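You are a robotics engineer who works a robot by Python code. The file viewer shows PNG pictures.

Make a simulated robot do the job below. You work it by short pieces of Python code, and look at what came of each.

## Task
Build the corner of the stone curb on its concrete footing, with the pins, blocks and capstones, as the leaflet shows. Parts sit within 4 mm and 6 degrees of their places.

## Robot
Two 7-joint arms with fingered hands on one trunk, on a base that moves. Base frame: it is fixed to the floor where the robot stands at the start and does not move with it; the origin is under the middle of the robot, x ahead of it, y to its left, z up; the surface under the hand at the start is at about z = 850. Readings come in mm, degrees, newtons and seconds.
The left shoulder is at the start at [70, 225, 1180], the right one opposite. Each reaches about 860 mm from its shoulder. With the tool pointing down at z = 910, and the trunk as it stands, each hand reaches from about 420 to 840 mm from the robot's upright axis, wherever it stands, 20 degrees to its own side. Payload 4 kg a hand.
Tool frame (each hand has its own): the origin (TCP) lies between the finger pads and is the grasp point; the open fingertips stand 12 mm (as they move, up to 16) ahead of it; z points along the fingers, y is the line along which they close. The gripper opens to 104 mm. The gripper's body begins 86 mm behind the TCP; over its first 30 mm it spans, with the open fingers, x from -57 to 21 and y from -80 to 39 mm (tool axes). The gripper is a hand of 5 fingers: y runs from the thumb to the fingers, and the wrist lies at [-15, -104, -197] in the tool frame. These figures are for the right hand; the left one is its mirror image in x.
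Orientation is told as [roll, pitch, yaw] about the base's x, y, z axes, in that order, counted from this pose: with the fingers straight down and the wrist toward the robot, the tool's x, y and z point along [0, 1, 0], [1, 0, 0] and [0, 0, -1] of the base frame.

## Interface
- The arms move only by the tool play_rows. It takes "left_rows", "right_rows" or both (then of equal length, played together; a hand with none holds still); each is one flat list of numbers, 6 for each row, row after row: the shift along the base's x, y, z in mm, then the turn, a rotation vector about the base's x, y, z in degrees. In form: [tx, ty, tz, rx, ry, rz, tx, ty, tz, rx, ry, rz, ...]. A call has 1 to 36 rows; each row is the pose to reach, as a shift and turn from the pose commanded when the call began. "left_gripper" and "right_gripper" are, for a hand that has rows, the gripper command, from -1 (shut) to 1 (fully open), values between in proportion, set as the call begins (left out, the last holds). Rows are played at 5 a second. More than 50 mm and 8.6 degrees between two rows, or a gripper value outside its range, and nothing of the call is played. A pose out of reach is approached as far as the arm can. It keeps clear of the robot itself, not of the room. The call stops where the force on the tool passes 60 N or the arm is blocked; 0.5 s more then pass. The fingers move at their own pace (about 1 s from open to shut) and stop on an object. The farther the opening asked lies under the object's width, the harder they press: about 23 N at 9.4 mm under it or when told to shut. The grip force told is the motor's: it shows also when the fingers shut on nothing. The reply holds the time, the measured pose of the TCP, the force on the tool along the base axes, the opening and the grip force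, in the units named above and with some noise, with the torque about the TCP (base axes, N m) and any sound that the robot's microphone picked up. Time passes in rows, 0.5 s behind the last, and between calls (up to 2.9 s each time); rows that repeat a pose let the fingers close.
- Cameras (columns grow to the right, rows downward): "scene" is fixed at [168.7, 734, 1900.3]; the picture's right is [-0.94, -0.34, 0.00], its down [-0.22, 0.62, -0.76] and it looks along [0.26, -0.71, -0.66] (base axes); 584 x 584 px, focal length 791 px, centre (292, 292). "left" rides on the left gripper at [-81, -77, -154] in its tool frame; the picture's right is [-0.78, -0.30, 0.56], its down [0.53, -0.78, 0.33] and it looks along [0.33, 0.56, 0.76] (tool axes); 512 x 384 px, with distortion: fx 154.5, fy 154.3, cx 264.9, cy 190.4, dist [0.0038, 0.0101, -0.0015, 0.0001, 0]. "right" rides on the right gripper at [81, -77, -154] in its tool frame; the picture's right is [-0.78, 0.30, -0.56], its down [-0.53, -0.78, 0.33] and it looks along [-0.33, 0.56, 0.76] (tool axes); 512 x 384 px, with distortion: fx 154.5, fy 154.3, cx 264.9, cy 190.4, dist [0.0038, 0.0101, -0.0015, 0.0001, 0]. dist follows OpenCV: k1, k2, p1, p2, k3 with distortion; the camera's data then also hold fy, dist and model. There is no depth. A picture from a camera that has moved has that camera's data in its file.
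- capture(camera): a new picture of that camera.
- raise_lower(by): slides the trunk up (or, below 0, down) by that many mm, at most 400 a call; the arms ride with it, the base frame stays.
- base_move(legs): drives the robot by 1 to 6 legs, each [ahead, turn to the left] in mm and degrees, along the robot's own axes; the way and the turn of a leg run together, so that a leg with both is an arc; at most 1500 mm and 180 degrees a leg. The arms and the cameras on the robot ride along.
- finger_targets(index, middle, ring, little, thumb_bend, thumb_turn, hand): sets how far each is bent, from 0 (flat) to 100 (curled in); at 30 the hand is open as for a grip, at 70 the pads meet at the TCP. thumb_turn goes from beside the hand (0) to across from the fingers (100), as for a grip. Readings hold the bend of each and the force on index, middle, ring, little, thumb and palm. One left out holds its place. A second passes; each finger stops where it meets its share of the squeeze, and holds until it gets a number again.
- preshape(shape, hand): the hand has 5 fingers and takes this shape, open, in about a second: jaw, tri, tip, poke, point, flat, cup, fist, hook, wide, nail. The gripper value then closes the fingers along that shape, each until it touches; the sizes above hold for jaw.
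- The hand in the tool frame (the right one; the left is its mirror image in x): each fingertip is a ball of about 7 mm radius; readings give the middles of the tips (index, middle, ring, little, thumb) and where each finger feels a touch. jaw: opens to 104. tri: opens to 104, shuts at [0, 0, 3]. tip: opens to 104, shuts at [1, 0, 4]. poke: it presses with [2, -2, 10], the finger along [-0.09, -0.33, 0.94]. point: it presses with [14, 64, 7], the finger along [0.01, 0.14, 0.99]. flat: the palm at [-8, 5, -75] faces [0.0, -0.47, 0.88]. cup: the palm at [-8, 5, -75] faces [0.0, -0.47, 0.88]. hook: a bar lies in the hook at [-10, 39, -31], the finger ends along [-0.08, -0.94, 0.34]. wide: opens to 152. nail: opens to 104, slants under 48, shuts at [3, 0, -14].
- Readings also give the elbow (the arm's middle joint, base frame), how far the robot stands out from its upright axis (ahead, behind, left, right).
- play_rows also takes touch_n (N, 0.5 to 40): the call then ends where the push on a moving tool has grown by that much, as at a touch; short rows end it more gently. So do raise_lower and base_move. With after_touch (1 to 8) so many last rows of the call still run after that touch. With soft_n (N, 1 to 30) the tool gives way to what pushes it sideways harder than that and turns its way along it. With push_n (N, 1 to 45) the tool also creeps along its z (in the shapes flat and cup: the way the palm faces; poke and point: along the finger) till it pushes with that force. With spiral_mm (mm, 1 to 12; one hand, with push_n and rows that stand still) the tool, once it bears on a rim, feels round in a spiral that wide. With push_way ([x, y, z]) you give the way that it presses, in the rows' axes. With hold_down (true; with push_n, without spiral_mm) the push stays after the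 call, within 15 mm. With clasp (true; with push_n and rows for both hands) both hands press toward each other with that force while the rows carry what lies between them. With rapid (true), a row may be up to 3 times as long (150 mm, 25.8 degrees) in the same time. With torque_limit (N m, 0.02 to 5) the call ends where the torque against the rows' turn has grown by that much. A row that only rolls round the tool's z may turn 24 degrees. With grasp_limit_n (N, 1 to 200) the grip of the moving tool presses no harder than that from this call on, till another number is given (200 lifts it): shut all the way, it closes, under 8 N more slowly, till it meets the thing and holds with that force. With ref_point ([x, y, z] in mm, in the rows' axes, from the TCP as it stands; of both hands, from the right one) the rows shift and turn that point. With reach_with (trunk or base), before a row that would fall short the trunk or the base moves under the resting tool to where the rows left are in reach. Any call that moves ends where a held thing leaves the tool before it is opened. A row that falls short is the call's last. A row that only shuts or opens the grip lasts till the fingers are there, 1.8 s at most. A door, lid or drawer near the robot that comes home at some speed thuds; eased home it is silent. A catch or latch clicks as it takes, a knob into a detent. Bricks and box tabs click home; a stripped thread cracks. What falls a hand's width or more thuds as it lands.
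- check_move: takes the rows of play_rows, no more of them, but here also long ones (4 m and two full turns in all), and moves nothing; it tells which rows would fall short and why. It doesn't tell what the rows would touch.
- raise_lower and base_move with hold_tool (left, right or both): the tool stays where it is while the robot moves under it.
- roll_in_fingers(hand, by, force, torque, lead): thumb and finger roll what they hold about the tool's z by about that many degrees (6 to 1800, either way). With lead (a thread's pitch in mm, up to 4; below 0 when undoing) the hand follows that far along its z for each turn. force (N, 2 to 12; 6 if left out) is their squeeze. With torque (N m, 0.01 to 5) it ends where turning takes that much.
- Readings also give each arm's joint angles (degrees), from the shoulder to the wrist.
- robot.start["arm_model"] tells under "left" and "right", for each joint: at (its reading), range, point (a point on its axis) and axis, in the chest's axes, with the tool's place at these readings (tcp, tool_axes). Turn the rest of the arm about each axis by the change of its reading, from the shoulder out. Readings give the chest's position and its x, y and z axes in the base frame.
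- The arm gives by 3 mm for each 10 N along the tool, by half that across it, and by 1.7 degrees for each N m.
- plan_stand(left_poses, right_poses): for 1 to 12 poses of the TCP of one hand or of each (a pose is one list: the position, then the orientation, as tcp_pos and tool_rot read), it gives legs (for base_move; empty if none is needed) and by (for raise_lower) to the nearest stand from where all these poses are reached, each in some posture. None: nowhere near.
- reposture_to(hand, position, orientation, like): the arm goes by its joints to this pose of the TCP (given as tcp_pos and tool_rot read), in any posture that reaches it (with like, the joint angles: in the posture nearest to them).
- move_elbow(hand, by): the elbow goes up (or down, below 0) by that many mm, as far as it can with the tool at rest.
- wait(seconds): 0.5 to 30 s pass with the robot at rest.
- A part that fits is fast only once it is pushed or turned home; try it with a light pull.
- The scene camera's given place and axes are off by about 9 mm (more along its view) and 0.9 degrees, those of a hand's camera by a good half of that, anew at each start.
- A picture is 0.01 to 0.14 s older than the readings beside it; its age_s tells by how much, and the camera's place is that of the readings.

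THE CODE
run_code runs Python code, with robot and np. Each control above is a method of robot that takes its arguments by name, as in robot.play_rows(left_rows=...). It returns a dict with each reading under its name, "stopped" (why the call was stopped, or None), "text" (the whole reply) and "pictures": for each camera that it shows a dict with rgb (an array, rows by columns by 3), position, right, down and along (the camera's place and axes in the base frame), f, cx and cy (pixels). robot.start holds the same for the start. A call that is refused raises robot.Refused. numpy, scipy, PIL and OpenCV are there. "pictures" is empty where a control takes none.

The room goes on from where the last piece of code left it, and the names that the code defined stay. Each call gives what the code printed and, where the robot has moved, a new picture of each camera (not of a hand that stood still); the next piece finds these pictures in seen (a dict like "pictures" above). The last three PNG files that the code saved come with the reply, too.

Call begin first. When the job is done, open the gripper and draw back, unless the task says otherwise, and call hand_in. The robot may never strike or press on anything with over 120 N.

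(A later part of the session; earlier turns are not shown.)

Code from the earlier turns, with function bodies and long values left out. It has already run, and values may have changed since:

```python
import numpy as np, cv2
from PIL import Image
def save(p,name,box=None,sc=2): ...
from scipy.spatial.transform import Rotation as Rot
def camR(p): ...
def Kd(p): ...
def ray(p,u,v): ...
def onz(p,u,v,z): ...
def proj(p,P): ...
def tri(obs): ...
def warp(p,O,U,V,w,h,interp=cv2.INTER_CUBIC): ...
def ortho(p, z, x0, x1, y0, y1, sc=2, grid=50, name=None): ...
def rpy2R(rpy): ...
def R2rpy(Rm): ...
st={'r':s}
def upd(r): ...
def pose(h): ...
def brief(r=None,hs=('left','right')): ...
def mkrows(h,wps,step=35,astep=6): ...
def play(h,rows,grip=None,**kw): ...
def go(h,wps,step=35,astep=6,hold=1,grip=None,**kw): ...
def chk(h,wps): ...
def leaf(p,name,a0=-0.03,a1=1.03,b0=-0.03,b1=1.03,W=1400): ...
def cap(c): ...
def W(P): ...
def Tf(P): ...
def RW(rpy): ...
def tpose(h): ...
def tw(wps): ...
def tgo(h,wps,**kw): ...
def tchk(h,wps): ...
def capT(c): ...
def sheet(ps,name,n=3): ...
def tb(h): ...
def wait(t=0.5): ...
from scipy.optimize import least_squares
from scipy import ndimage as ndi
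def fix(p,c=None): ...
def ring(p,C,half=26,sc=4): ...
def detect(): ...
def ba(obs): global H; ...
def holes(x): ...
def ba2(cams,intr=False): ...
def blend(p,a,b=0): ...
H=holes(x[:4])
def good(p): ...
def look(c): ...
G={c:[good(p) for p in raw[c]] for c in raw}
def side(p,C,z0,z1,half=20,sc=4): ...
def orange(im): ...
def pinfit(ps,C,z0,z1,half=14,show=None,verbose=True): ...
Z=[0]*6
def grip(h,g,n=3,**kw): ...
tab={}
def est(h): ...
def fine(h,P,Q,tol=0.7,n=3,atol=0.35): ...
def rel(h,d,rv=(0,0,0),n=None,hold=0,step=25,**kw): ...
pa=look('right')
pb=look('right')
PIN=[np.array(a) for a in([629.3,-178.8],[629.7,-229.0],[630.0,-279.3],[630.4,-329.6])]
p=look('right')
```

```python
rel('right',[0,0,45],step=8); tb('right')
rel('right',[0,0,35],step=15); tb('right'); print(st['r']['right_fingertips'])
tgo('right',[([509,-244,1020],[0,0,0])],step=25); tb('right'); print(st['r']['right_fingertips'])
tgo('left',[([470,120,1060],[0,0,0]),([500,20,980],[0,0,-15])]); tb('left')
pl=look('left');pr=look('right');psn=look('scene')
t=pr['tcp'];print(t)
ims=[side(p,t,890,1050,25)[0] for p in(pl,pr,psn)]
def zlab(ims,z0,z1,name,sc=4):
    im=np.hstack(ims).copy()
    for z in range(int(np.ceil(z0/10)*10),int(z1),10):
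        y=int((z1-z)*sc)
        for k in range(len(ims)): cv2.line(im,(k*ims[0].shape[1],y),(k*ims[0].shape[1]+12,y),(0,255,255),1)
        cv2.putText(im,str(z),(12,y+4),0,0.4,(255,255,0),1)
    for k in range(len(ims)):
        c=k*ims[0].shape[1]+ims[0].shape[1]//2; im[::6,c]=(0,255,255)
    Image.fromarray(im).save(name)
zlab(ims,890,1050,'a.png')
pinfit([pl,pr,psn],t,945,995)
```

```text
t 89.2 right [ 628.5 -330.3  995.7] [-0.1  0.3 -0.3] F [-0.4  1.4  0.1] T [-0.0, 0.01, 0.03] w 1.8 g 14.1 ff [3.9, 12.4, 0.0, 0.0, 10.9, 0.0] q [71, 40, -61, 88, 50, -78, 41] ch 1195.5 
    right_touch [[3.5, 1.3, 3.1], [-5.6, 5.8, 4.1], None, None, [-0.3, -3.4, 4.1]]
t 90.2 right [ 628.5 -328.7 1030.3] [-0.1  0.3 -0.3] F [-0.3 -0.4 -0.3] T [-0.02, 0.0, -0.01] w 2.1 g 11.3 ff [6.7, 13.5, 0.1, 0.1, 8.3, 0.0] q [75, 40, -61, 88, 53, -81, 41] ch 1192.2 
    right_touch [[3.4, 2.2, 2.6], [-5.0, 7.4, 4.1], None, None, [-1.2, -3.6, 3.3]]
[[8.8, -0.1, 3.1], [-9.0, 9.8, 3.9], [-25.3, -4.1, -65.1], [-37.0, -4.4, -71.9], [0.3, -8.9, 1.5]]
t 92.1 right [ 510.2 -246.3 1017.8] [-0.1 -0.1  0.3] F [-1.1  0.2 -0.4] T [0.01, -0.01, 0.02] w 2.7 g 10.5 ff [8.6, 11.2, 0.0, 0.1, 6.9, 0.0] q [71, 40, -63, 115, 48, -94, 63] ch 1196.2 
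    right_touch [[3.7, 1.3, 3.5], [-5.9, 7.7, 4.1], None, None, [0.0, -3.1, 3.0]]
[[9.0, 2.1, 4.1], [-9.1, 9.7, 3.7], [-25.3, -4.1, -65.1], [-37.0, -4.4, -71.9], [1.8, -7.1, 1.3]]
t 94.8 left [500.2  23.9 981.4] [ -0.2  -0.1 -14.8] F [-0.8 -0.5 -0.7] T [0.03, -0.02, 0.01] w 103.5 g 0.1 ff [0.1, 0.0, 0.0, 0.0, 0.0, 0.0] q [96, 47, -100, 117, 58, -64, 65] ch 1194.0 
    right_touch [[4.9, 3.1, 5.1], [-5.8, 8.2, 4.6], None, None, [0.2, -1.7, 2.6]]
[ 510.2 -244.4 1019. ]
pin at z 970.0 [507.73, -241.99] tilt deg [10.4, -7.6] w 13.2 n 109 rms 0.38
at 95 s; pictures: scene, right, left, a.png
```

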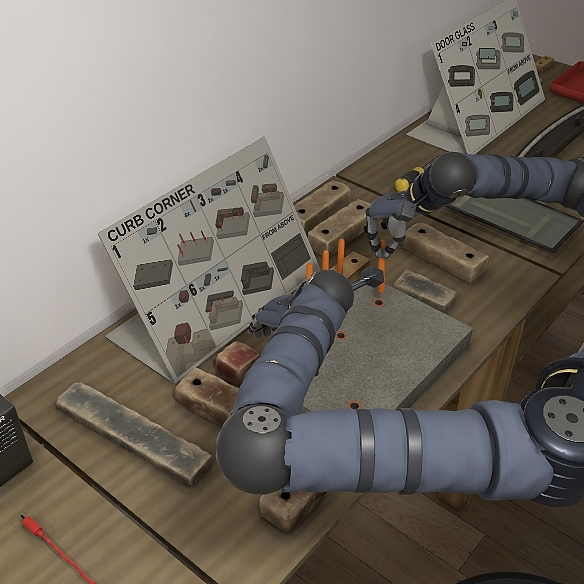

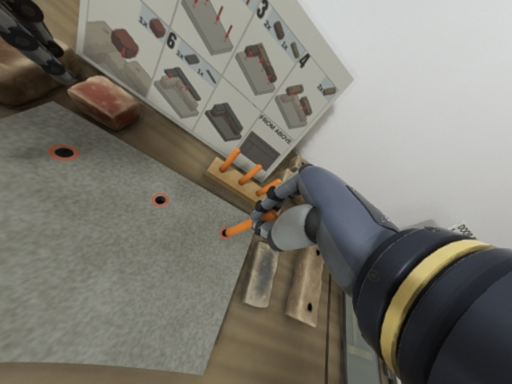

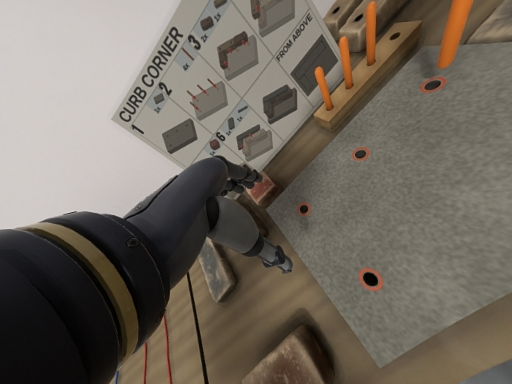

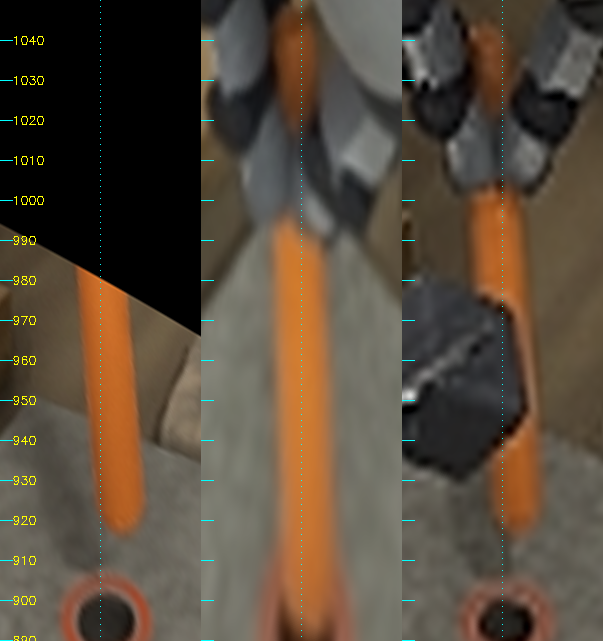

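```python
from scipy.spatial import ConvexHull
def pinsil(p,B,tilt,L=70,top=False):
    a=np.array([tilt[0],tilt[1],1.]);a/=np.linalg.norm(a)
    e1=np.cross(a,[0,1,0]);e1/=np.linalg.norm(e1);e2=np.cross(a,e1)
    th=np.linspace(0,2*np.pi,48,endpoint=False);c=np.cos(th)[:,None]*e1+np.sin(th)[:,None]*e2
    sg=-1 if top else 1
    pts=np.vstack([B+3.8*c,B+sg*a*7+6*c,B+sg*a*L+6*c]);uv=proj(p,pts)
    return uv,proj(p,B+sg*a*L),proj(p,B)
def hullpts(uv,ds=1.0):
    h=uv[ConvexHull(uv).vertices];h=np.vstack([h,h[:1]])
    sN=np.r_[0,np.cumsum(np.linalg.norm(np.diff(h,axis=0),axis=1))];t=np.arange(0,sN[-1],ds)
    P=np.c_[np.interp(t,sN,h[:,0]),np.interp(t,sN,h[:,1])];d=np.roll(P,-1,0)-np.roll(P,1,0);d/=np.linalg.norm(d,axis=1)[:,None]
    return P,np.c_[d[:,1],-d[:,0]]
def sdist(uv,E):
    eq=ConvexHull(uv).equations; return (E@eq[:,:2].T+eq[:,2]).max(1)
def pin3(ps,B,tilt=(0,0),L=65,top=False,name=None,prior=None):
    x=np.r_[B,tilt].astype(float)
    maps=[(p['rgb'][...,0].astype(float)-0.5*p['rgb'][...,1]-0.5*p['rgb'][...,2]) for p in ps]
    for rng in(7,5,3,2.5):
        Es=[]
        for p,m in zip(ps,maps):
            uv,e1,e0=pinsil(p,x[:3],x[3:],L,top);P,N=hullpts(uv)
            ax=(e1-e0);ln=np.linalg.norm(ax);ax/=ln
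            k=((P-e0)@ax<ln*0.97)&(N@ax<0.3)&(P[:,0]>6)&(P[:,1]>6)&(P[:,0]<m.shape[1]-6)&(P[:,1]<m.shape[0]-6)
            P,N=P[k],N[k];t=np.arange(-rng,rng+.01,0.25)
            if len(P)==0: Es.append(np.zeros((0,2)));continue
            Sx=P[:,None,:]+t[None,:,None]*N[:,None,:]
            v=ndi.map_coordinates(m,[Sx[...,1],Sx[...,0]],order=3);g=-np.gradient(v,axis=1)*4
            j=g.argmax(1);ok=(g.max(1)>10)&(j>0)&(j<len(t)-1)
            Es.append((P+t[j][:,None]*N)[ok])
        def res(y):
            o=[sdist(pinsil(p,y[:3],y[3:5],L*1.3,top)[0],E)/0.5 for p,E in zip(ps,Es) if len(E)]
            if prior is not None: o.append((y[:2]+y[3:5]*(prior[2]-y[2])-prior[:2])/0.4)
            o.append((y-x)/[10,10,10,.2,.2])
            return np.concatenate(o)
        f=least_squares(res,x,loss='cauchy',x_scale=[1,1,1,.02,.02]);x=f.x
    print('pin end',np.round(x[:3],1).tolist(),'tilt',np.round(np.degrees(x[3:]),1).tolist(),'n',[len(E) for E in Es],'rms px',np.round(np.median(np.abs(f.fun))*.5,2))
    if name:
        ims=[]
        for p,E in zip(ps,Es):
            uv,e1,e0=pinsil(p,x[:3],x[3:],L,top);c=(e0*0.7+e1*0.3);o=c-50;sc=4
            im=cv2.warpAffine(np.ascontiguousarray(p['rgb']),np.array([[sc,0,-o[0]*sc],[0,sc,-o[1]*sc]]),(400,400),flags=cv2.INTER_CUBIC)
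            for q in hullpts(uv,1.5)[0]: cv2.circle(im,tuple(np.round((q-o)*sc).astype(int).tolist()),1,(0,255,255),-1)
            ims.append(im)
        Image.fromarray(np.hstack(ims)).save(name)
    return x[:3],x[3:]
def gripc(h,p):
    T=[t for t in st['r'].get(h+'_touch',[]) if t is not None]
    tp=np.array(st['r'][h+'_fingertips'])[[0,1,4]]
    c=least_squares(lambda c:np.linalg.norm(tp[:,:2]-c[:2],axis=1)-c[2],[0,0,11]).x
    return p['tcp']+p['R']@np.r_[c[:2],3]
tgo('left',[([600,-20,990],[0,0,-35])],grip=-0.5); tb('left'); tb('right')
pl=look('left');pr=look('right');psn=look('scene')
gc=gripc('right',pr);print(gc)
B,tl=pin3([pl,pr,psn],[504,-245,920],[0.06,0],name='a.png')
```

```text
t 96.2 left [602.3 -19.4 989.1] [ -0.3   0.1 -35. ] F [-0.2 -0.2 -0.4] T [-0.0, -0.02, 0.0] w 29.2 g 4.2 ff [0.1, 0.0, 0.0, 0.1, 0.0, 0.1] q [94, 34, -98, 87, 80, -50, 24] ch 1193.6 
    right_touch [[5.6, 2.8, 3.7], [-6.0, 8.0, 4.2], None, None, [1.6, -2.3, 2.2]]
t 96.2 right [ 509.5 -244.1 1019. ] [-0.1 -0.1  0.3] F [-0.1  0.7  0.1] T [0.02, -0.02, 0.02] w 2.9 g 13.8 ff [13.1, 17.1, 0.1, 0.1, 10.2, 0.1] q [71, 40, -63, 115, 48, -94, 63] ch 1193.6 
    right_touch [[5.6, 2.8, 3.7], [-6.0, 8.0, 4.2], None, None, [1.6, -2.3, 2.2]]
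[ 512.4 -246.5 1016.1]
Traceback (most recent call last):
  File "code22", line 56, in <module>
    B,tl=pin3([pl,pr,psn],[504,-245,920],[0.06,0],name='a.png')
         ~~~~^^^^^^^^^^^^^^^^^^^^^^^^^^^^^^^^^^^^^^^^^^^^^^^^^^
  File "code22", line 37, in pin3
    f=least_squares(res,x,loss='cauchy',x_scale=[1,1,1,.02,.02]);x=f.x
  File "code22", line 33, in res
    o=[sdist(pinsil(p,y[:3],y[3:5],L*1.3,top)[0],E)/0.5 for p,E in zip(ps,Es) if len(E)]
       ~~~~~^^^^^^^^^^^^^^^^^^^^^^^^^^^^^^^^^^^^^^^
  File "code22", line 16, in sdist
    eq=ConvexHull(uv).equations; return (E@eq[:,:2].T+eq[:,2]).max(1)
       ~~~~~~~~~~^^^^
scipy.spatial._qhull.QhullError: QH6421 qhull internal error (qh_maxsimplex): qh.MAXwidth required for qh_maxsimplex.  Used to estimate determinate

While executing:  | qhull i Qt
Options selected for Qhull 2020.2.r 2020/08/31:
  run-id 918617497  incidence  Qtriangulate  _pre-merge  _zero-centrum
  _max-width  0  Error-roundoff 8.6e-12  _one-merge 4.3e-11
  _near-inside 2.1e-10  Visible-distance 1.7e-11  U-max-coplanar 1.7e-11
  Width-outside 3.4e-11  _wide-facet 1e-10  _maxoutside 5.1e-11

A Qhull internal error has occurred.  Please send the input and output to
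qhull_bug@qhull.org. If you can duplicate the error with logging ('T4z'), please
include the log file.
at 96 s; pictures: scene, left
```

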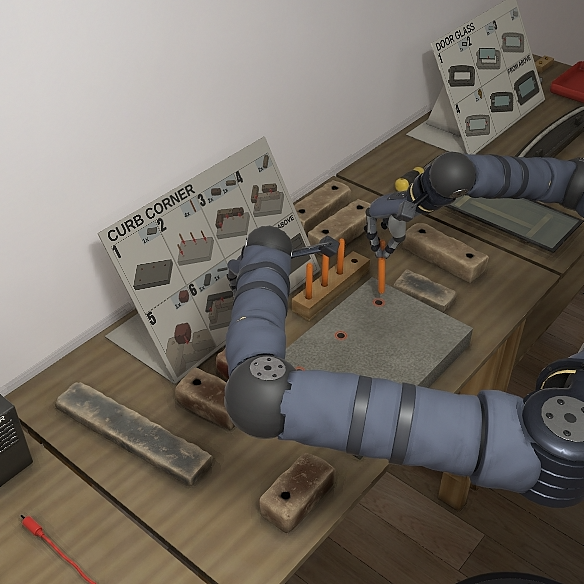

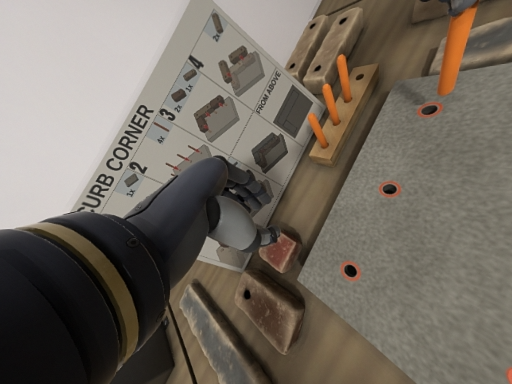

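```python
def pin3(ps,B,tilt=(0,0),L=65,top=False,name=None,prior=None):
    x=np.r_[B,tilt].astype(float);SC=np.array([1,1,1,.02,.02])
    maps=[(p['rgb'][...,0].astype(float)-0.5*p['rgb'][...,1]-0.5*p['rgb'][...,2]) for p in ps]
    for rng in(7,5,3,2.5):
        Es=[]
        for p,m in zip(ps,maps):
            uv,e1,e0=pinsil(p,x[:3],x[3:],L,top);P,N=hullpts(uv)
            ax=(e1-e0);ln=np.linalg.norm(ax);ax/=ln
            k=((P-e0)@ax<ln*0.97)&(N@ax<0.3)&(P[:,0]>6)&(P[:,1]>6)&(P[:,0]<m.shape[1]-6)&(P[:,1]<m.shape[0]-6)
            P,N=P[k],N[k];t=np.arange(-rng,rng+.01,0.25)
            if len(P)==0: Es.append(np.zeros((0,2)));continue
            Sx=P[:,None,:]+t[None,:,None]*N[:,None,:]
            v=ndi.map_coordinates(m,[Sx[...,1],Sx[...,0]],order=3);g=-np.gradient(v,axis=1)*4
            j=g.argmax(1);ok=(g.max(1)>10)&(j>0)&(j<len(t)-1)
            Es.append((P+t[j][:,None]*N)[ok])
        def res(d):
            y=x+d*SC
            o=[sdist(pinsil(p,y[:3],y[3:5],L*1.3,top)[0],E)/0.5 for p,E in zip(ps,Es) if len(E)]
            if prior is not None: o.append((y[:2]+y[3:5]*(prior[2]-y[2])-prior[:2])/0.4)
            o.append(d/10)
            return np.concatenate(o)
        f=least_squares(res,np.zeros(5),loss='cauchy',bounds=(-10,10));x=x+f.x*SC
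    print('pin end',np.round(x[:3],1).tolist(),'tilt',np.round(np.degrees(x[3:]),1).tolist(),'n',[len(E) for E in Es],'rms px',np.round(np.median(np.abs(f.fun))*.5,2))
    if name:
        ims=[]
        for p,E in zip(ps,Es):
            uv,e1,e0=pinsil(p,x[:3],x[3:],L,top);c=(e0*0.7+e1*0.3);o=c-50;sc=4
            im=cv2.warpAffine(np.ascontiguousarray(p['rgb']),np.array([[sc,0,-o[0]*sc],[0,sc,-o[1]*sc]]),(400,400),flags=cv2.INTER_CUBIC)
            for q in hullpts(uv,1.5)[0]: cv2.circle(im,tuple(np.round((q-o)*sc).astype(int).tolist()),1,(0,255,255),-1)
            ims.append(im)
        Image.fromarray(np.hstack(ims)).save(name)
    return x[:3],x[3:]
def anchor(p,zs=None,verbose=True):
    # shift the camera so that the rings fall on the known holes
    ob=[(k,ring(p,H[k])) for k in range(4)];ob=[(k,o[0]) for k,o in ob if o and o[1]>0.85]
    if not ob: return p
    def res(d):
        q=dict(p);q['position']=p['position']+d
        return np.r_[np.ravel([(proj(q,H[k])-uv)/0.25 for k,uv in ob]),d/0.7]
    d=least_squares(res,np.zeros(3)).x
    if verbose: print(p['cam'],'anchor',[k for k,_ in ob],np.round(d,1).tolist())
    q=dict(p);q['position']=p['position']+d
    if 'tcp' in q:q['tcp']=p['tcp']+d
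    return q
pl=anchor(pl);pr=anchor(pr)
B,tl=pin3([pl,pr,psn],[504,-245,920],[0.06,0],name='a.png');print(B[:2]+tl*(gc[2]-B[2]),gc)
```

```text
left anchor [0, 1, 2] [0.5, -0.2, -0.4]
right anchor [0, 1] [0.4, -0.3, -0.1]
pin end [501.9, -239.0, 927.2] tilt [9.1, -5.5] n [146, 59, 65] rms px 0.21
[ 516.1 -247.5] [ 512.4 -246.5 1016.1]
at 96 s; pictures: a.png
```

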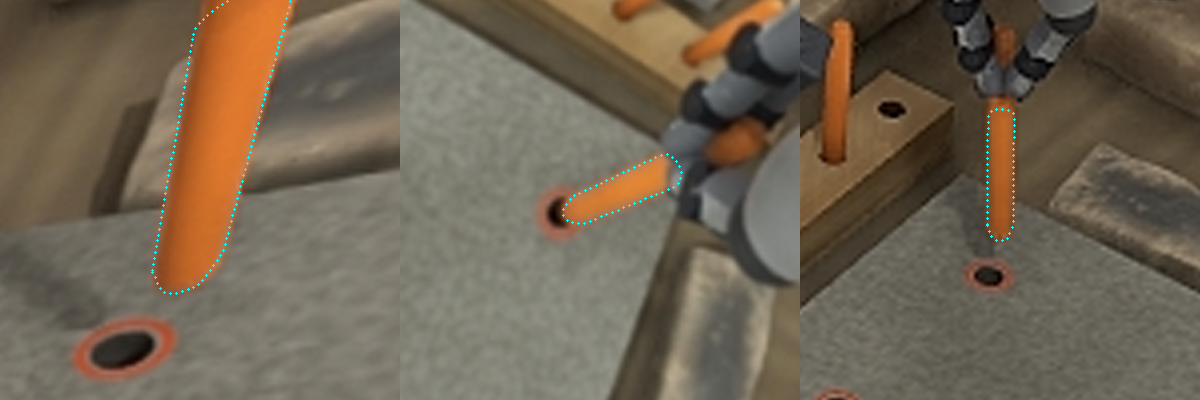

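```python
def moveobj(h,p,B,tl,Bt,frac=1.0,**kw):
    # rotate tool so pin axis becomes vertical, and carry B to Bt
    a=np.array([tl[0],tl[1],1.]);a/=np.linalg.norm(a)
    ax=np.cross(a,[0,0,1.]);ang=np.arcsin(np.linalg.norm(ax));rv=ax/(np.linalg.norm(ax)+1e-9)*ang*frac
    Rm=Rot.from_rotvec(rv).as_matrix()
    tn=np.array(Bt)-Rm@(B-p['tcp'])
    return rel(h,tn-p['tcp'],np.degrees(rv),hold=1,**kw)
def meas(h,B,tl=(0,0),name='a.png',other=True,usep=True):
    o='left' if h=='right' else 'right'
    ph=anchor(look(h));ps=[ph,look('scene')]+([anchor(look(o))] if other else [])
    gc=gripc(h,ph)
    B,tl=pin3(ps,B,tl,name=name);print('axis at grip',B[:2]+tl*(gc[2]-B[2]),'fingers',gc,'len',(ph['tcp']-B))
    return ph,B,tl
moveobj('right',pr,B,tl,H[2]+[0,0,12],frac=0.85,n=4); tb('right')
pr,B,tl=meas('right',H[2]+[0,0,12])
p=tab['tri',-0.4];im=cv2.resize(p['rgb'],None,fx=6,fy=6,interpolation=cv2.INTER_CUBIC)
for t in p['tips'][[0,1,4]]:
    P=p['tcp']+p['R']@t;uv=(proj(p,P)+0.5)*6;rr=7*154/((P-p['position'])@p['along'])*6
    cv2.circle(im,tuple(uv.astype(int).tolist()),int(rr),(255,0,0),1)
Image.fromarray(im[170*6:270*6,220*6:330*6]).save('b.png')
```

```text
t 97.4 right [ 505.  -242.4  997.8] [-4.3 -7.6  0.5] F [-0.2 -0.3 -1. ] T [-0.02, -0.01, 0.01] w 2.6 g 14.3 ff [10.3, 15.6, 0.0, 0.0, 10.7, 0.0] q [68, 40, -68, 121, 36, -94, 66] ch 1192.8 
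    right_touch [[5.3, 3.1, 3.9], [-5.6, 8.1, 4.5], None, None, [1.0, -2.1, 1.8]]
right anchor [0, 1] [0.8, -0.4, -0.0]
left anchor [0, 1] [0.6, -0.2, -0.1]
pin end [512.2, -243.4, 906.3] tilt [-0.5, -0.4] n [56, 57, 119] rms px 0.18
axis at grip [ 511.3 -244. ] fingers [ 509.  -243.9  995.7] len [-6.   1.1 91.9]
at 97 s; pictures: scene, right, left, a.png, b.png
```

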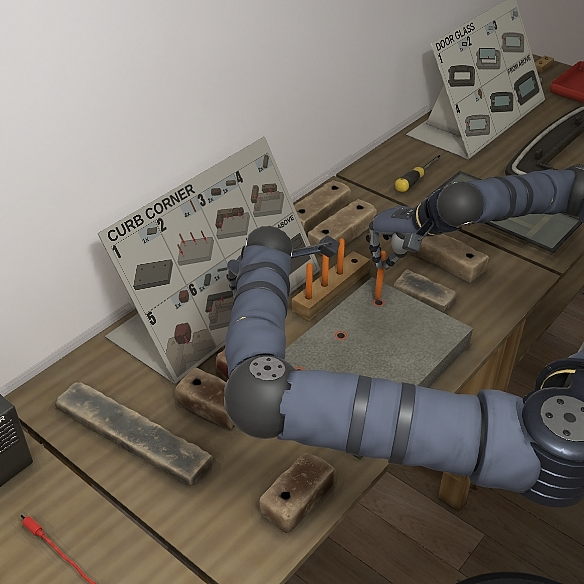

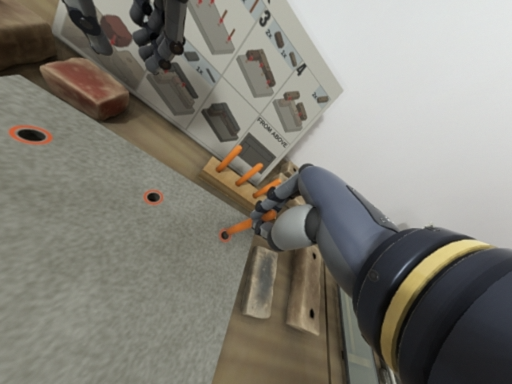

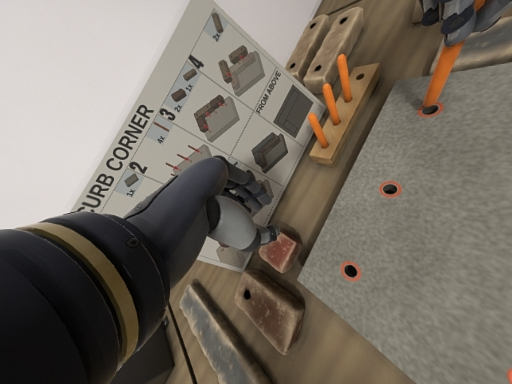

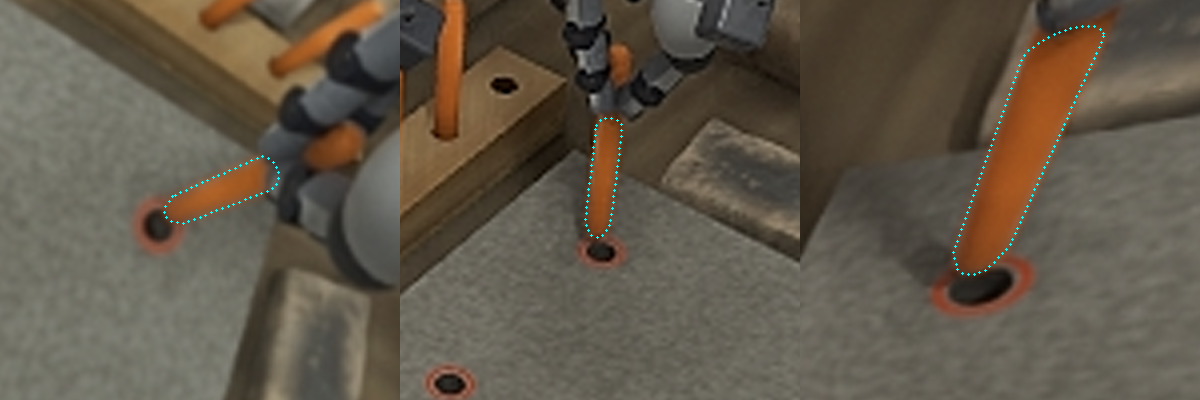

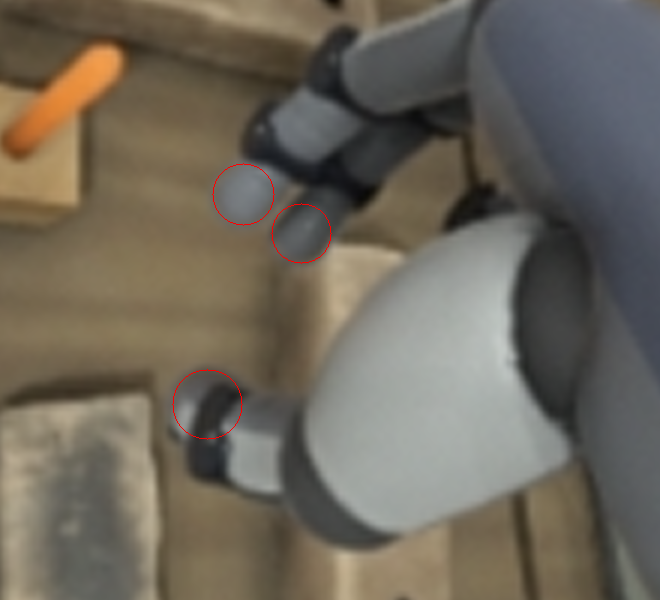

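```python
rel('right',H[2]+[0,0,6]-B,hold=1); 
pr,B,tl=meas('right',H[2]+[0,0,6])
d=H[2]-B
if np.abs(d[:2]).max()<1.8:
    rel('right',[d[0],d[1],0],hold=0)
    rel('right',[0,0,-22],n=8,touch_n=3); tb('right')
    print(st['r']['text'][:300])
```

```text
right anchor [0, 1] [-0.7, -0.2, 0.0]
left anchor [0, 1] [0.6, -0.2, -0.1]
pin end [507.6, -244.0, 901.4] tilt [-0.5, -0.8] n [54, 57, 118] rms px 0.17
axis at grip [ 506.9 -245.2] fingers [ 504.6 -245.4  989.4] len [-5.8  0.3 90.5]
STOPPED stopped in row 5 (right hand): the force on the tool changed by as much as was asked; the commanded pose now lies on the row's line, as far along as the tool got
t 99.8 right [ 503.4 -243.3  985.4] [-4.3 -7.6  0.5] F [0.7 0.5 1. ] T [-0.02, -0.05, 0.01] w 0.0 g 5.0 ff [0.1, 1.8, 0.1, 0.1, 0.0, 0.0] q [67, 41, -68, 121, 34, -93, 67] ch 1192.7 stopped in row 5 (right hand): the force on the tool changed by as much as was asked; the commanded pose now lies on the row's line, as far along as the tool got
    right_touch [None, [-8.2, -2.0, 4.0], None, None, None]
    stopped in row 5 (right hand) the force on the tool changed by as much as was asked; the commanded pose now lies on the row's line, as far along as the tool got
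time: 99.8
left_tcp_pos: [559.4, -224.3, 989.0]
left_tool_rot: [-0.2, 0.1, -55.0]
left_wrist_force: [0.5, 0.5, 0.4]
left_wrist_torque: [-0.03, 0.01, 0.0]
left_gripper_width: 25.9
left_grasp_force: 0.0
left_shape: jaw
left_bend: [60.0, 60.0, 60.0, 60.0, 60.0, 100.0]
left_finger forces: [0.0, 0.1, 0.0
at 100 s; pictures: scene, right, a.png
```

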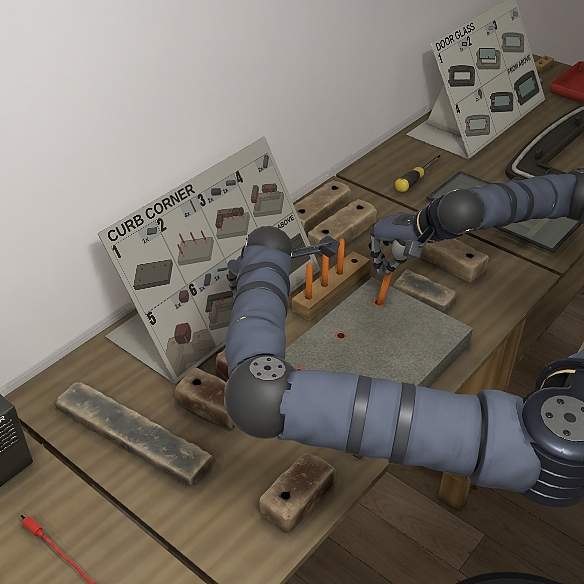

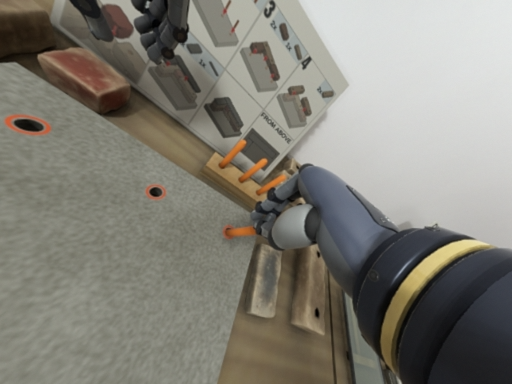

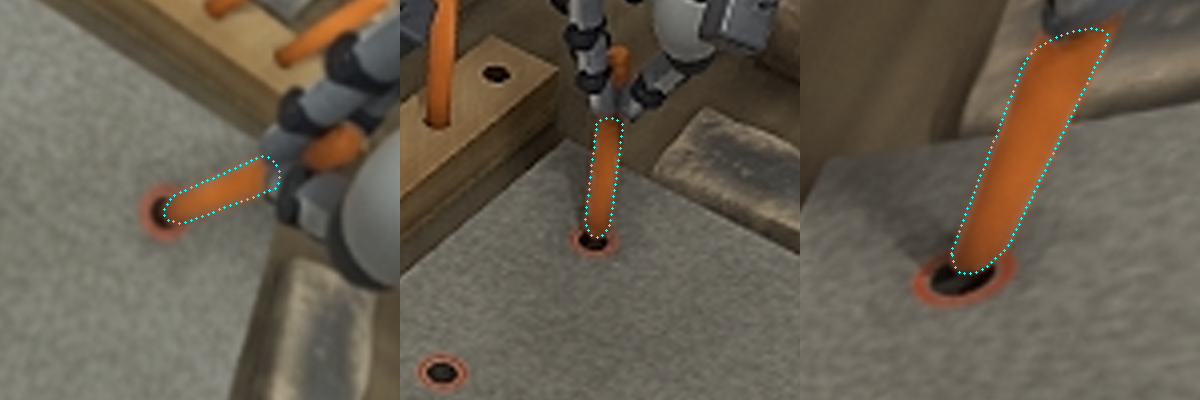

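```python
pl=anchor(look('left'));pr=anchor(look('right'));psn=look('scene')
print(st['r']['right_fingertips'],pr['tcp'])
def crop(p,C,hw=50,sc=5):
    o=proj(p,np.array(C,float))-hw
    return cv2.warpAffine(np.ascontiguousarray(p['rgb']),np.array([[sc,0,-o[0]*sc],[0,sc,-o[1]*sc]]),(int(2*hw*sc),int(2*hw*sc)),flags=cv2.INTER_CUBIC)
sheet([crop(p,H[2]+[0,0,60]) for p in(pl,pr,psn)],'b.png')
B,tl=pin3([pl,pr,psn],H[2]+[0,1,-2],[0,-0.2],name='a.png')
```

```text
left anchor [0, 1] [0.6, -0.2, -0.1]
right anchor [0, 1] [-0.3, 0.1, 0.1]
[[8.8, 2.1, 3.8], [-9.6, 3.1, 2.7], [-24.9, -5.2, -61.6], [-36.0, -6.6, -68.3], [1.1, -6.3, 1.3]] [ 503.2 -242.8  985.1]
pin end [509.5, -246.6, 881.9] tilt [-6.2, -4.8] n [110, 50, 57] rms px 0.19
at 100 s; pictures: b.png, a.png
```

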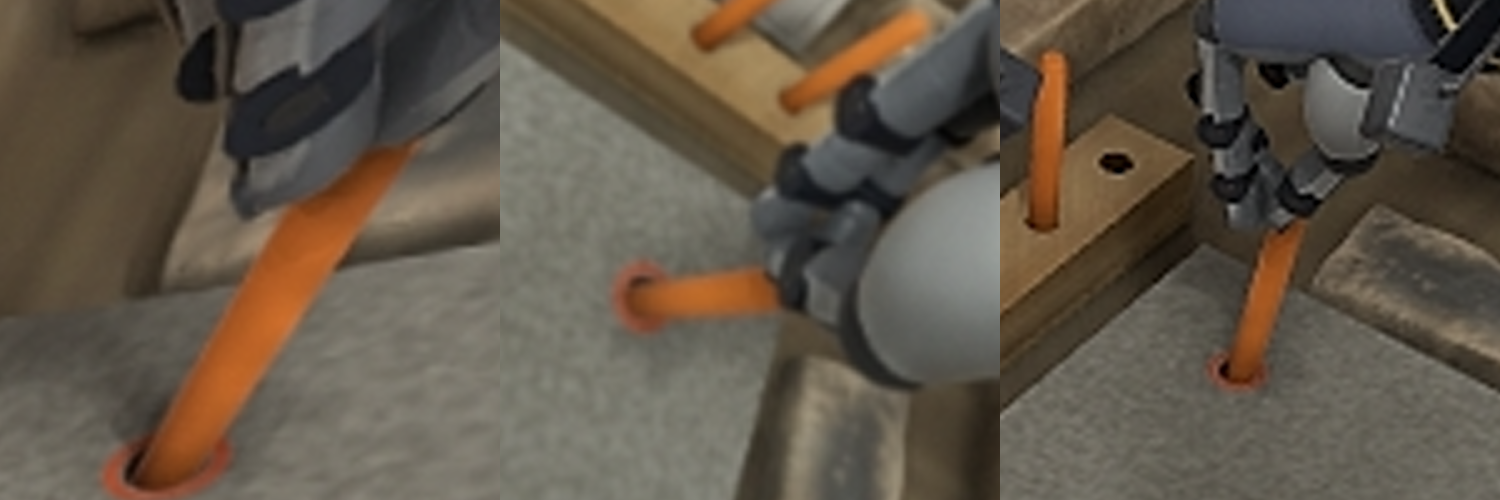

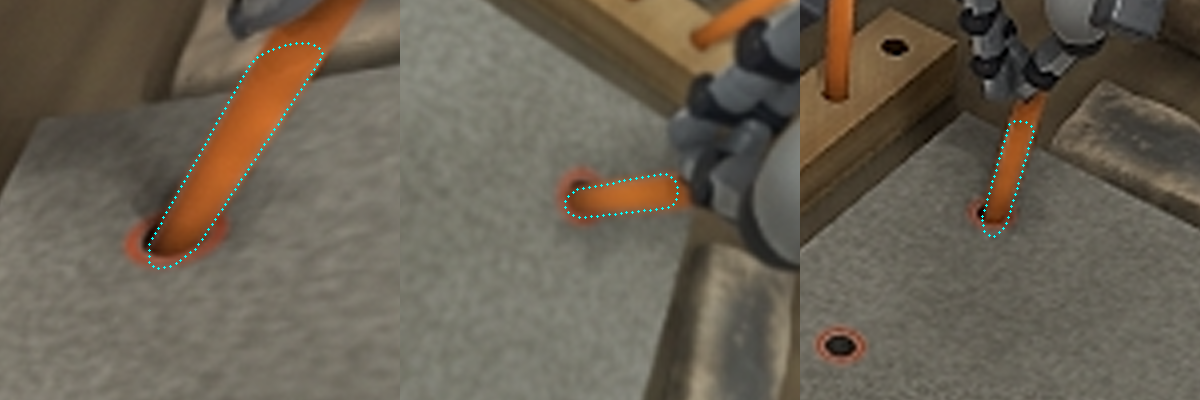

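```python
rel('right',[8,8,0],n=4,hold=1); tb('right')
pl=anchor(look('left'));pr=anchor(look('right'));psn=look('scene')
sheet([crop(p,H[2]+[0,0,60]) for p in(pl,pr,psn)],'b.png')
```

```text
t 101.3 right [ 512.1 -236.9  983.5] [-4.3 -7.6  0.5] F [-0.   0.1  0. ] T [-0.0, 0.03, -0.02] w 0.0 g 13.7 ff [0.1, 0.0, 0.0, 0.0, 0.1, 0.0] q [67, 39, -68, 119, 34, -93, 66] ch 1192.8 
left anchor [0, 1] [0.6, -0.2, -0.1]
right anchor [0, 1] [-0.9, -0.0, 0.3]
at 101 s; pictures: scene, right, b.png
```

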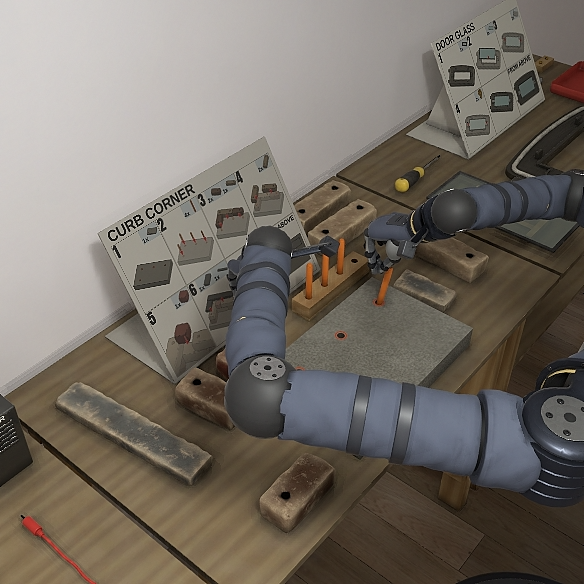

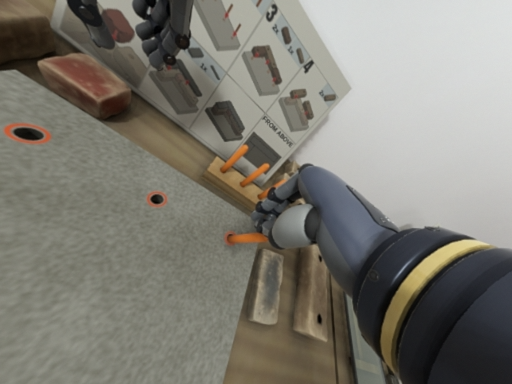

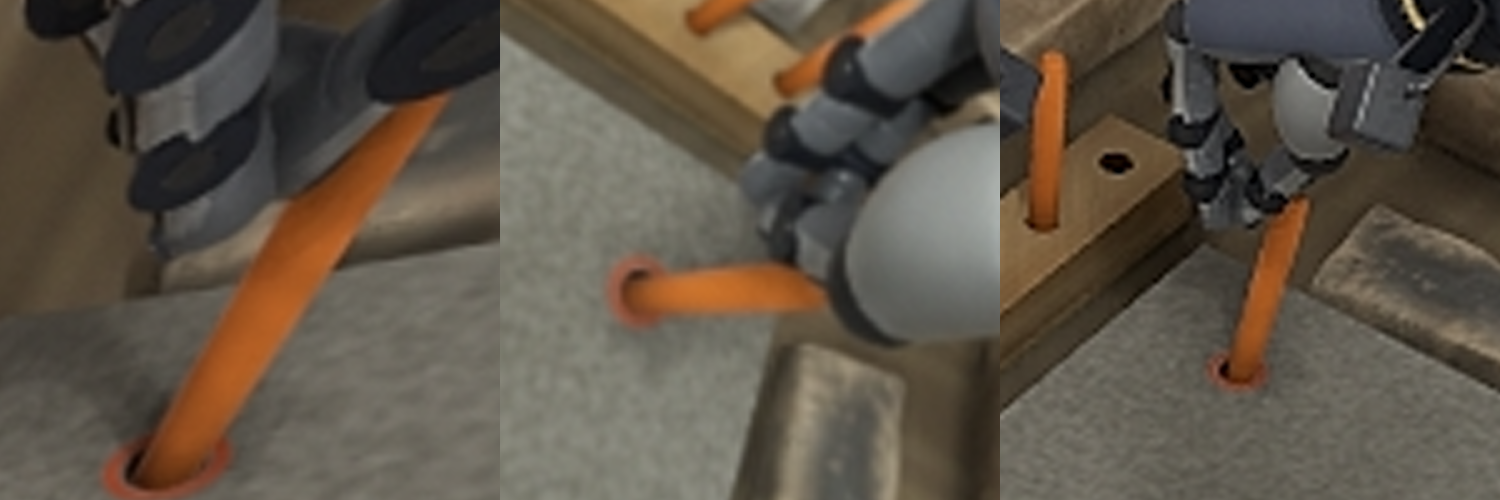

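```python
rel('right',[3,5,40],n=4); tgo('right',[([500,-290,1030],[0,0,0])],grip=0); tb('right')
pl=anchor(look('left'));pr=anchor(look('right'));psn=look('scene')
sheet([crop(p,H[2]+[0,0,60]) for p in(pl,pr,psn)],'b.png')
Tp,tl=pin3([pl,pr,psn],[499,-255,985],[-0.1,-0.09],top=True,L=80,name='a.png');print(Tp[:2]+tl*(895-Tp[2]))
Tq,tq=pin3([pl,pr,psn],[629.3,-178.8,966],[0,0],top=True,L=65)
Tq,tq=pin3([pl,pr,psn],[629.7,-229,966],[0,0],top=True,L=65)
Tq,tq=pin3([pl,pr,psn],[630,-279,966],[0,0],top=True,L=65)
```

```text
t 103.6 right [ 499.9 -288.8 1026.9] [-0.3 -0.1 -0. ] F [ 0.  -0.1  0.5] T [0.02, -0.02, 0.02] w 49.3 g 0.0 ff [0.0, 0.0, 0.1, 0.1, 0.0, 0.0] q [69, 47, -59, 119, 51, -93, 60] ch 1192.4 
left anchor [0, 1] [-0.2, 0.2, -0.3]
right anchor [0, 1] [-0.8, 0.5, -0.0]
pin end [498.8, -254.8, 980.5] tilt [-6.8, -5.0] n [213, 43, 71] rms px 0.13
[ 508.8 -247.3]
pin end [628.8, -178.9, 966.8] tilt [-0.1, -0.1] n [63, 49, 57] rms px 0.24
pin end [629.0, -228.8, 967.7] tilt [0.2, -0.3] n [71, 47, 42] rms px 0.03
pin end [628.9, -278.5, 967.8] tilt [-0.0, -0.1] n [80, 45, 57] rms px 0.24
at 104 s; pictures: scene, right, b.png, a.png
```

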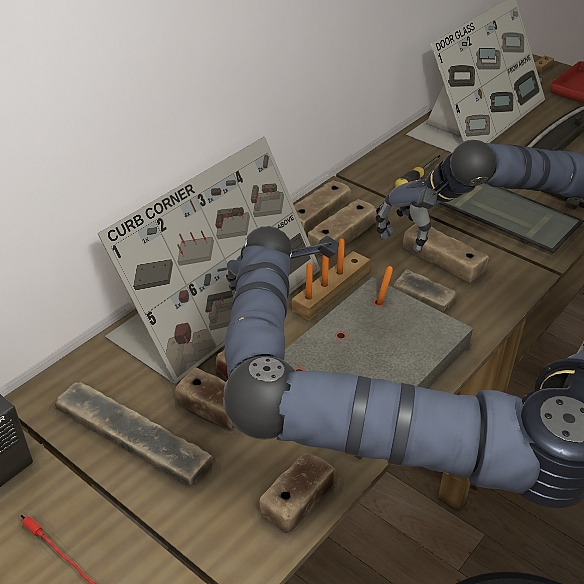

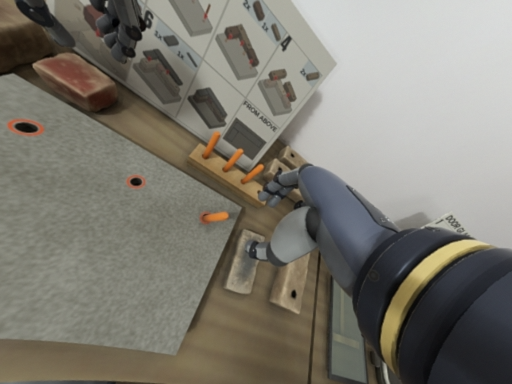

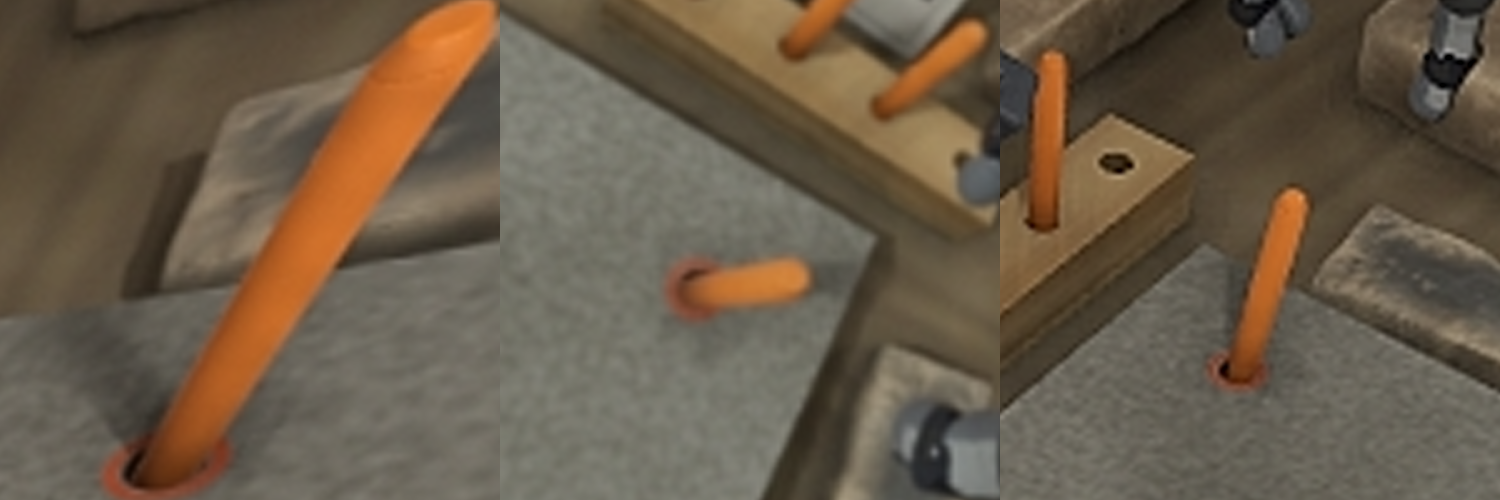

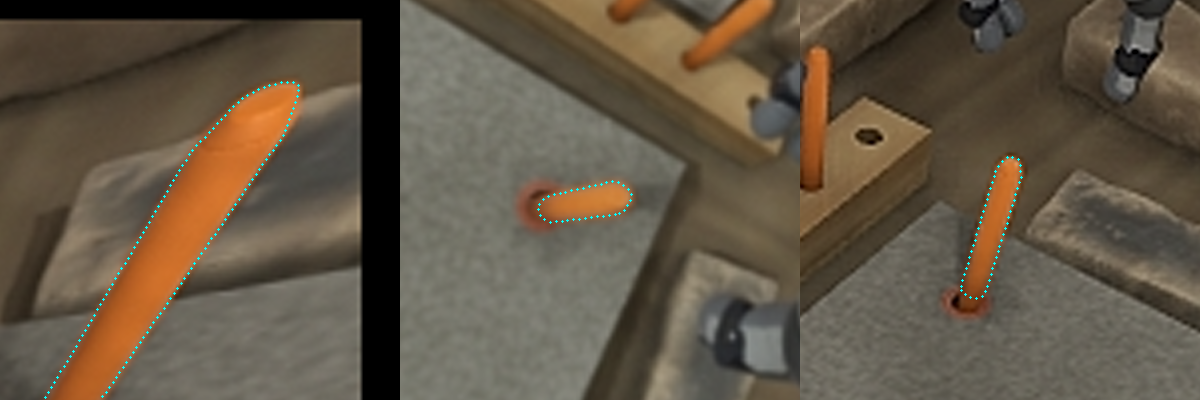

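```python
def gw(w): return -1+2*w/104
tgo('right',[([502,-253,1005],[0,0,0])],grip=gw(40)); fine('right',[502,-253,1005],[0,0,0],tol=1.2,n=1)
rel('right',[0,0,-42],n=6,touch_n=4); tb('right')
p=look('right');print(p['tcp'])
grip('right',gw(13),n=5,grasp_limit_n=8); tb('right');print(st['r']['right_fingertips'])
p=anchor(look('right'))
rel('right',[H[2][0]+1-p['tcp'][0],H[2][1]-p['tcp'][1],0],n=6,hold=2,touch_n=4); tb('right');print(st['r']['right_fingertips'])
pl=anchor(look('left'));pr=anchor(look('right'));psn=look('scene');print(pr['tcp'])
sheet([crop(p,H[2]+[0,0,60]) for p in(pl,pr,psn)],'b.png')
```

```text
fine right 0 err [0.3, -0.6, -0.6] [-0.1, -0.2, 0.1]
t 106.7 right [ 501.  -255.5  966.1] [0.1 0.2 0.1] F [-0.6 -0.2 -0.3] T [-0.03, -0.02, 0.01] w 40.2 g 0.0 ff [0.0, 0.0, 0.1, 0.0, 0.0, 0.1] q [64, 43, -64, 117, 42, -89, 64] ch 1192.4 
[ 501.8 -254.8  965.9]
t 109.0 right [ 501.  -255.4  966.4] [-0.   0.2 -0. ] F ('m', [-0.1, 0.2, 0.3]) T [0.02, 0.02, 0.04] w 10.2 g 0.2 ff [0.5, 0.0, 0.0, 0.0, 0.4, 0.0] q [64, 43, -64, 117, 42, -89, 64] ch 1192.4 
    right_touch [[5.2, 5.8, 4.8], None, None, None, None]
[[9.1, 10.3, 4.8], [-9.8, 11.2, 2.9], [-24.7, -7.4, -58.0], [-36.2, -7.9, -63.8], [0.3, -13.3, 3.1]]
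right anchor [0, 1] [0.6, -0.3, -0.1]
STOPPED stopped in row 5 (right hand): the held thing left the tool; the commanded pose is now the measured one
t 110.3 right [ 505.5 -250.9  964.8] [0.1 0.1 0.1] F [-0.   0.1 -0.1] T [-0.03, 0.01, 0.01] w 13.4 g 0.0 ff [0.0, 0.0, 0.0, 0.1, 0.0, 0.1] q [64, 42, -64, 116, 42, -90, 64] ch 1192.4 stopped in row 5 (right hand): the held thing left the tool; the commanded pose is now the measured one
    stopped in row 5 (right hand) the held thing left the tool; the commanded pose is now the measured one
[[8.0, 13.4, 3.4], [-8.8, 13.3, 3.5], [-25.2, -6.4, -54.4], [-35.9, -7.9, -62.0], [-0.1, -14.3, 2.4]]
left anchor [0, 1] [0.3, 0.9, -0.2]
right anchor [0, 1] [0.1, 0.4, 0.3]
[ 505.9 -250.3  965.2]
at 110 s; pictures: scene, right, b.png
```

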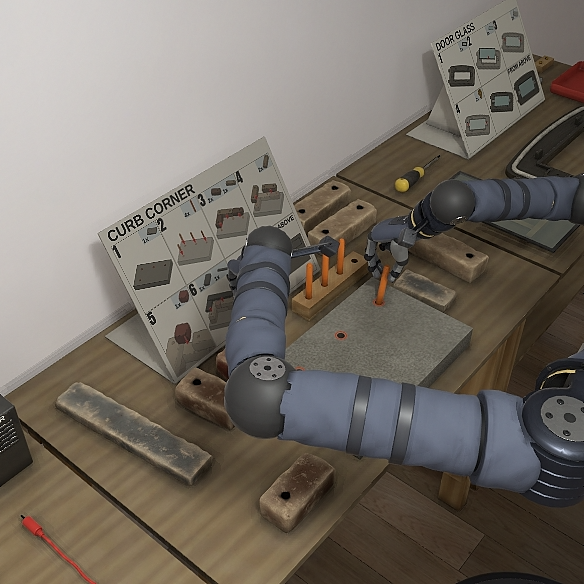

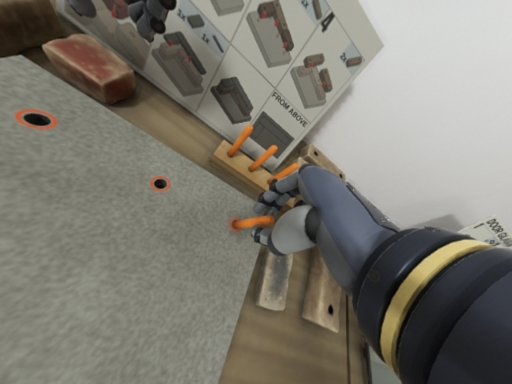

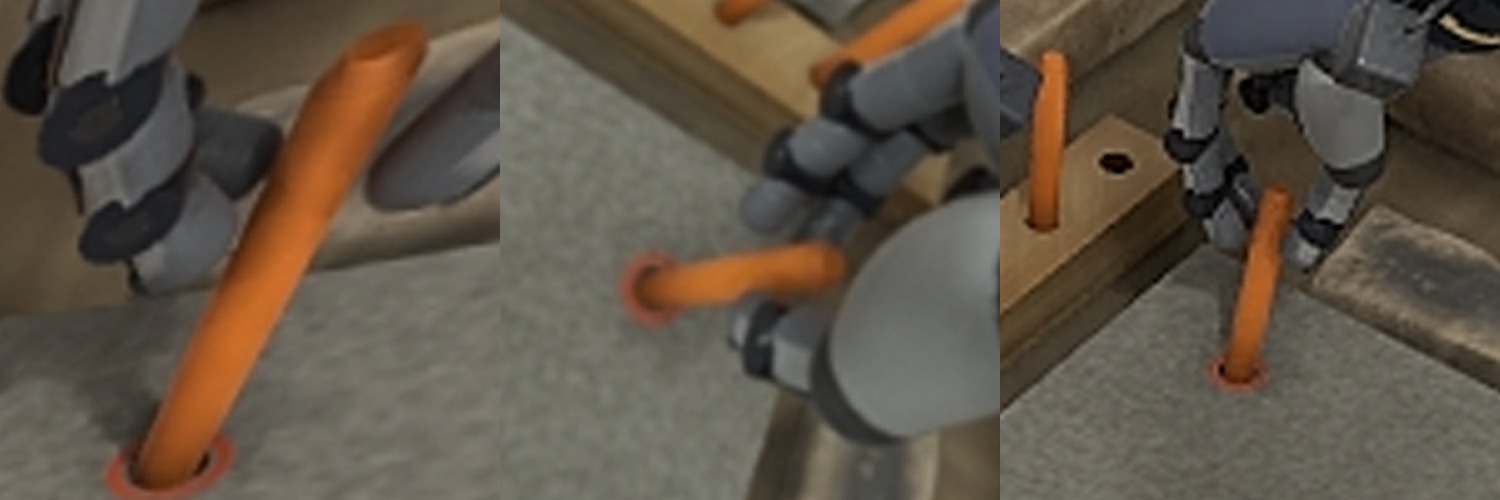

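```python
grip('right',gw(6),n=5,grasp_limit_n=8); tb('right');print(st['r']['right_fingertips'])
p=anchor(look('right'));gc=gripc('right',p);print(gc)
rel('right',[H[2][0]-gc[0],H[2][1]-gc[1],0],n=5,hold=2,touch_n=4); tb('right');print(st['r']['right_fingertips'])
pl=anchor(look('left'));pr=anchor(look('right'));psn=look('scene');print(pr['tcp'],gripc('right',pr))
sheet([crop(p,H[2]+[0,0,60]) for p in(pl,pr,psn)],'b.png')
Tp,tl=pin3([pl,pr,psn],[509,-244,981],[0,0],top=True,L=80,name='a.png');print(Tp[:2]+tl*(895-Tp[2]))
```

```text
t 111.9 right [ 505.7 -250.8  964.6] [ 0.1  0.2 -0. ] F ('m', [-0.2, 0.3, -0.0]) T [-0.03, -0.04, 0.03] w 10.0 g 5.5 ff [0.5, 2.9, 0.1, 0.1, 2.8, 0.0] q [64, 42, -64, 116, 42, -90, 64] ch 1192.4 
    right_touch [[2.6, 5.4, 4.1], [-5.8, 5.3, 3.3], None, None, [0.2, -3.7, 2.5]]
[[8.0, 8.6, 2.7], [-10.1, 10.7, 4.3], [-24.5, -6.8, -62.9], [-36.3, -7.0, -69.0], [0.9, -9.5, 1.9]]
right anchor [0, 1] [-0.1, 0.4, 0.3]
[ 507.8 -252.2  961.9]
t 113.5 right [ 504.4 -243.9  965.3] [ 0.1  0.1 -0. ] F ('m', [0.4, -0.2, 1.2]) T [-0.02, 0.0, 0.0] w 7.8 g 2.7 ff [0.1, 2.1, 0.1, 0.0, 2.0, 0.0] q [64, 40, -64, 116, 41, -90, 64] ch 1192.4 
    right_touch [None, [-5.0, 5.8, 4.0], None, None, [-0.8, -4.9, 2.8]]
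[[8.0, 8.6, 2.7], [-9.0, 10.6, 3.5], [-24.5, -6.3, -60.8], [-36.4, -7.9, -66.9], [0.3, -10.5, 3.2]]
left anchor [0, 1] [0.2, 0.8, -0.1]
right anchor [0, 1] [0.5, 0.5, 0.4]
[ 505.6 -243.4  965. ] [ 506.9 -244.9  962. ]
pin end [506.7, -246.2, 980.3] tilt [-1.2, -1.1] n [146, 58, 68] rms px 0.24
[ 508.6 -244.5]
at 114 s; pictures: scene, right, b.png, a.png
```

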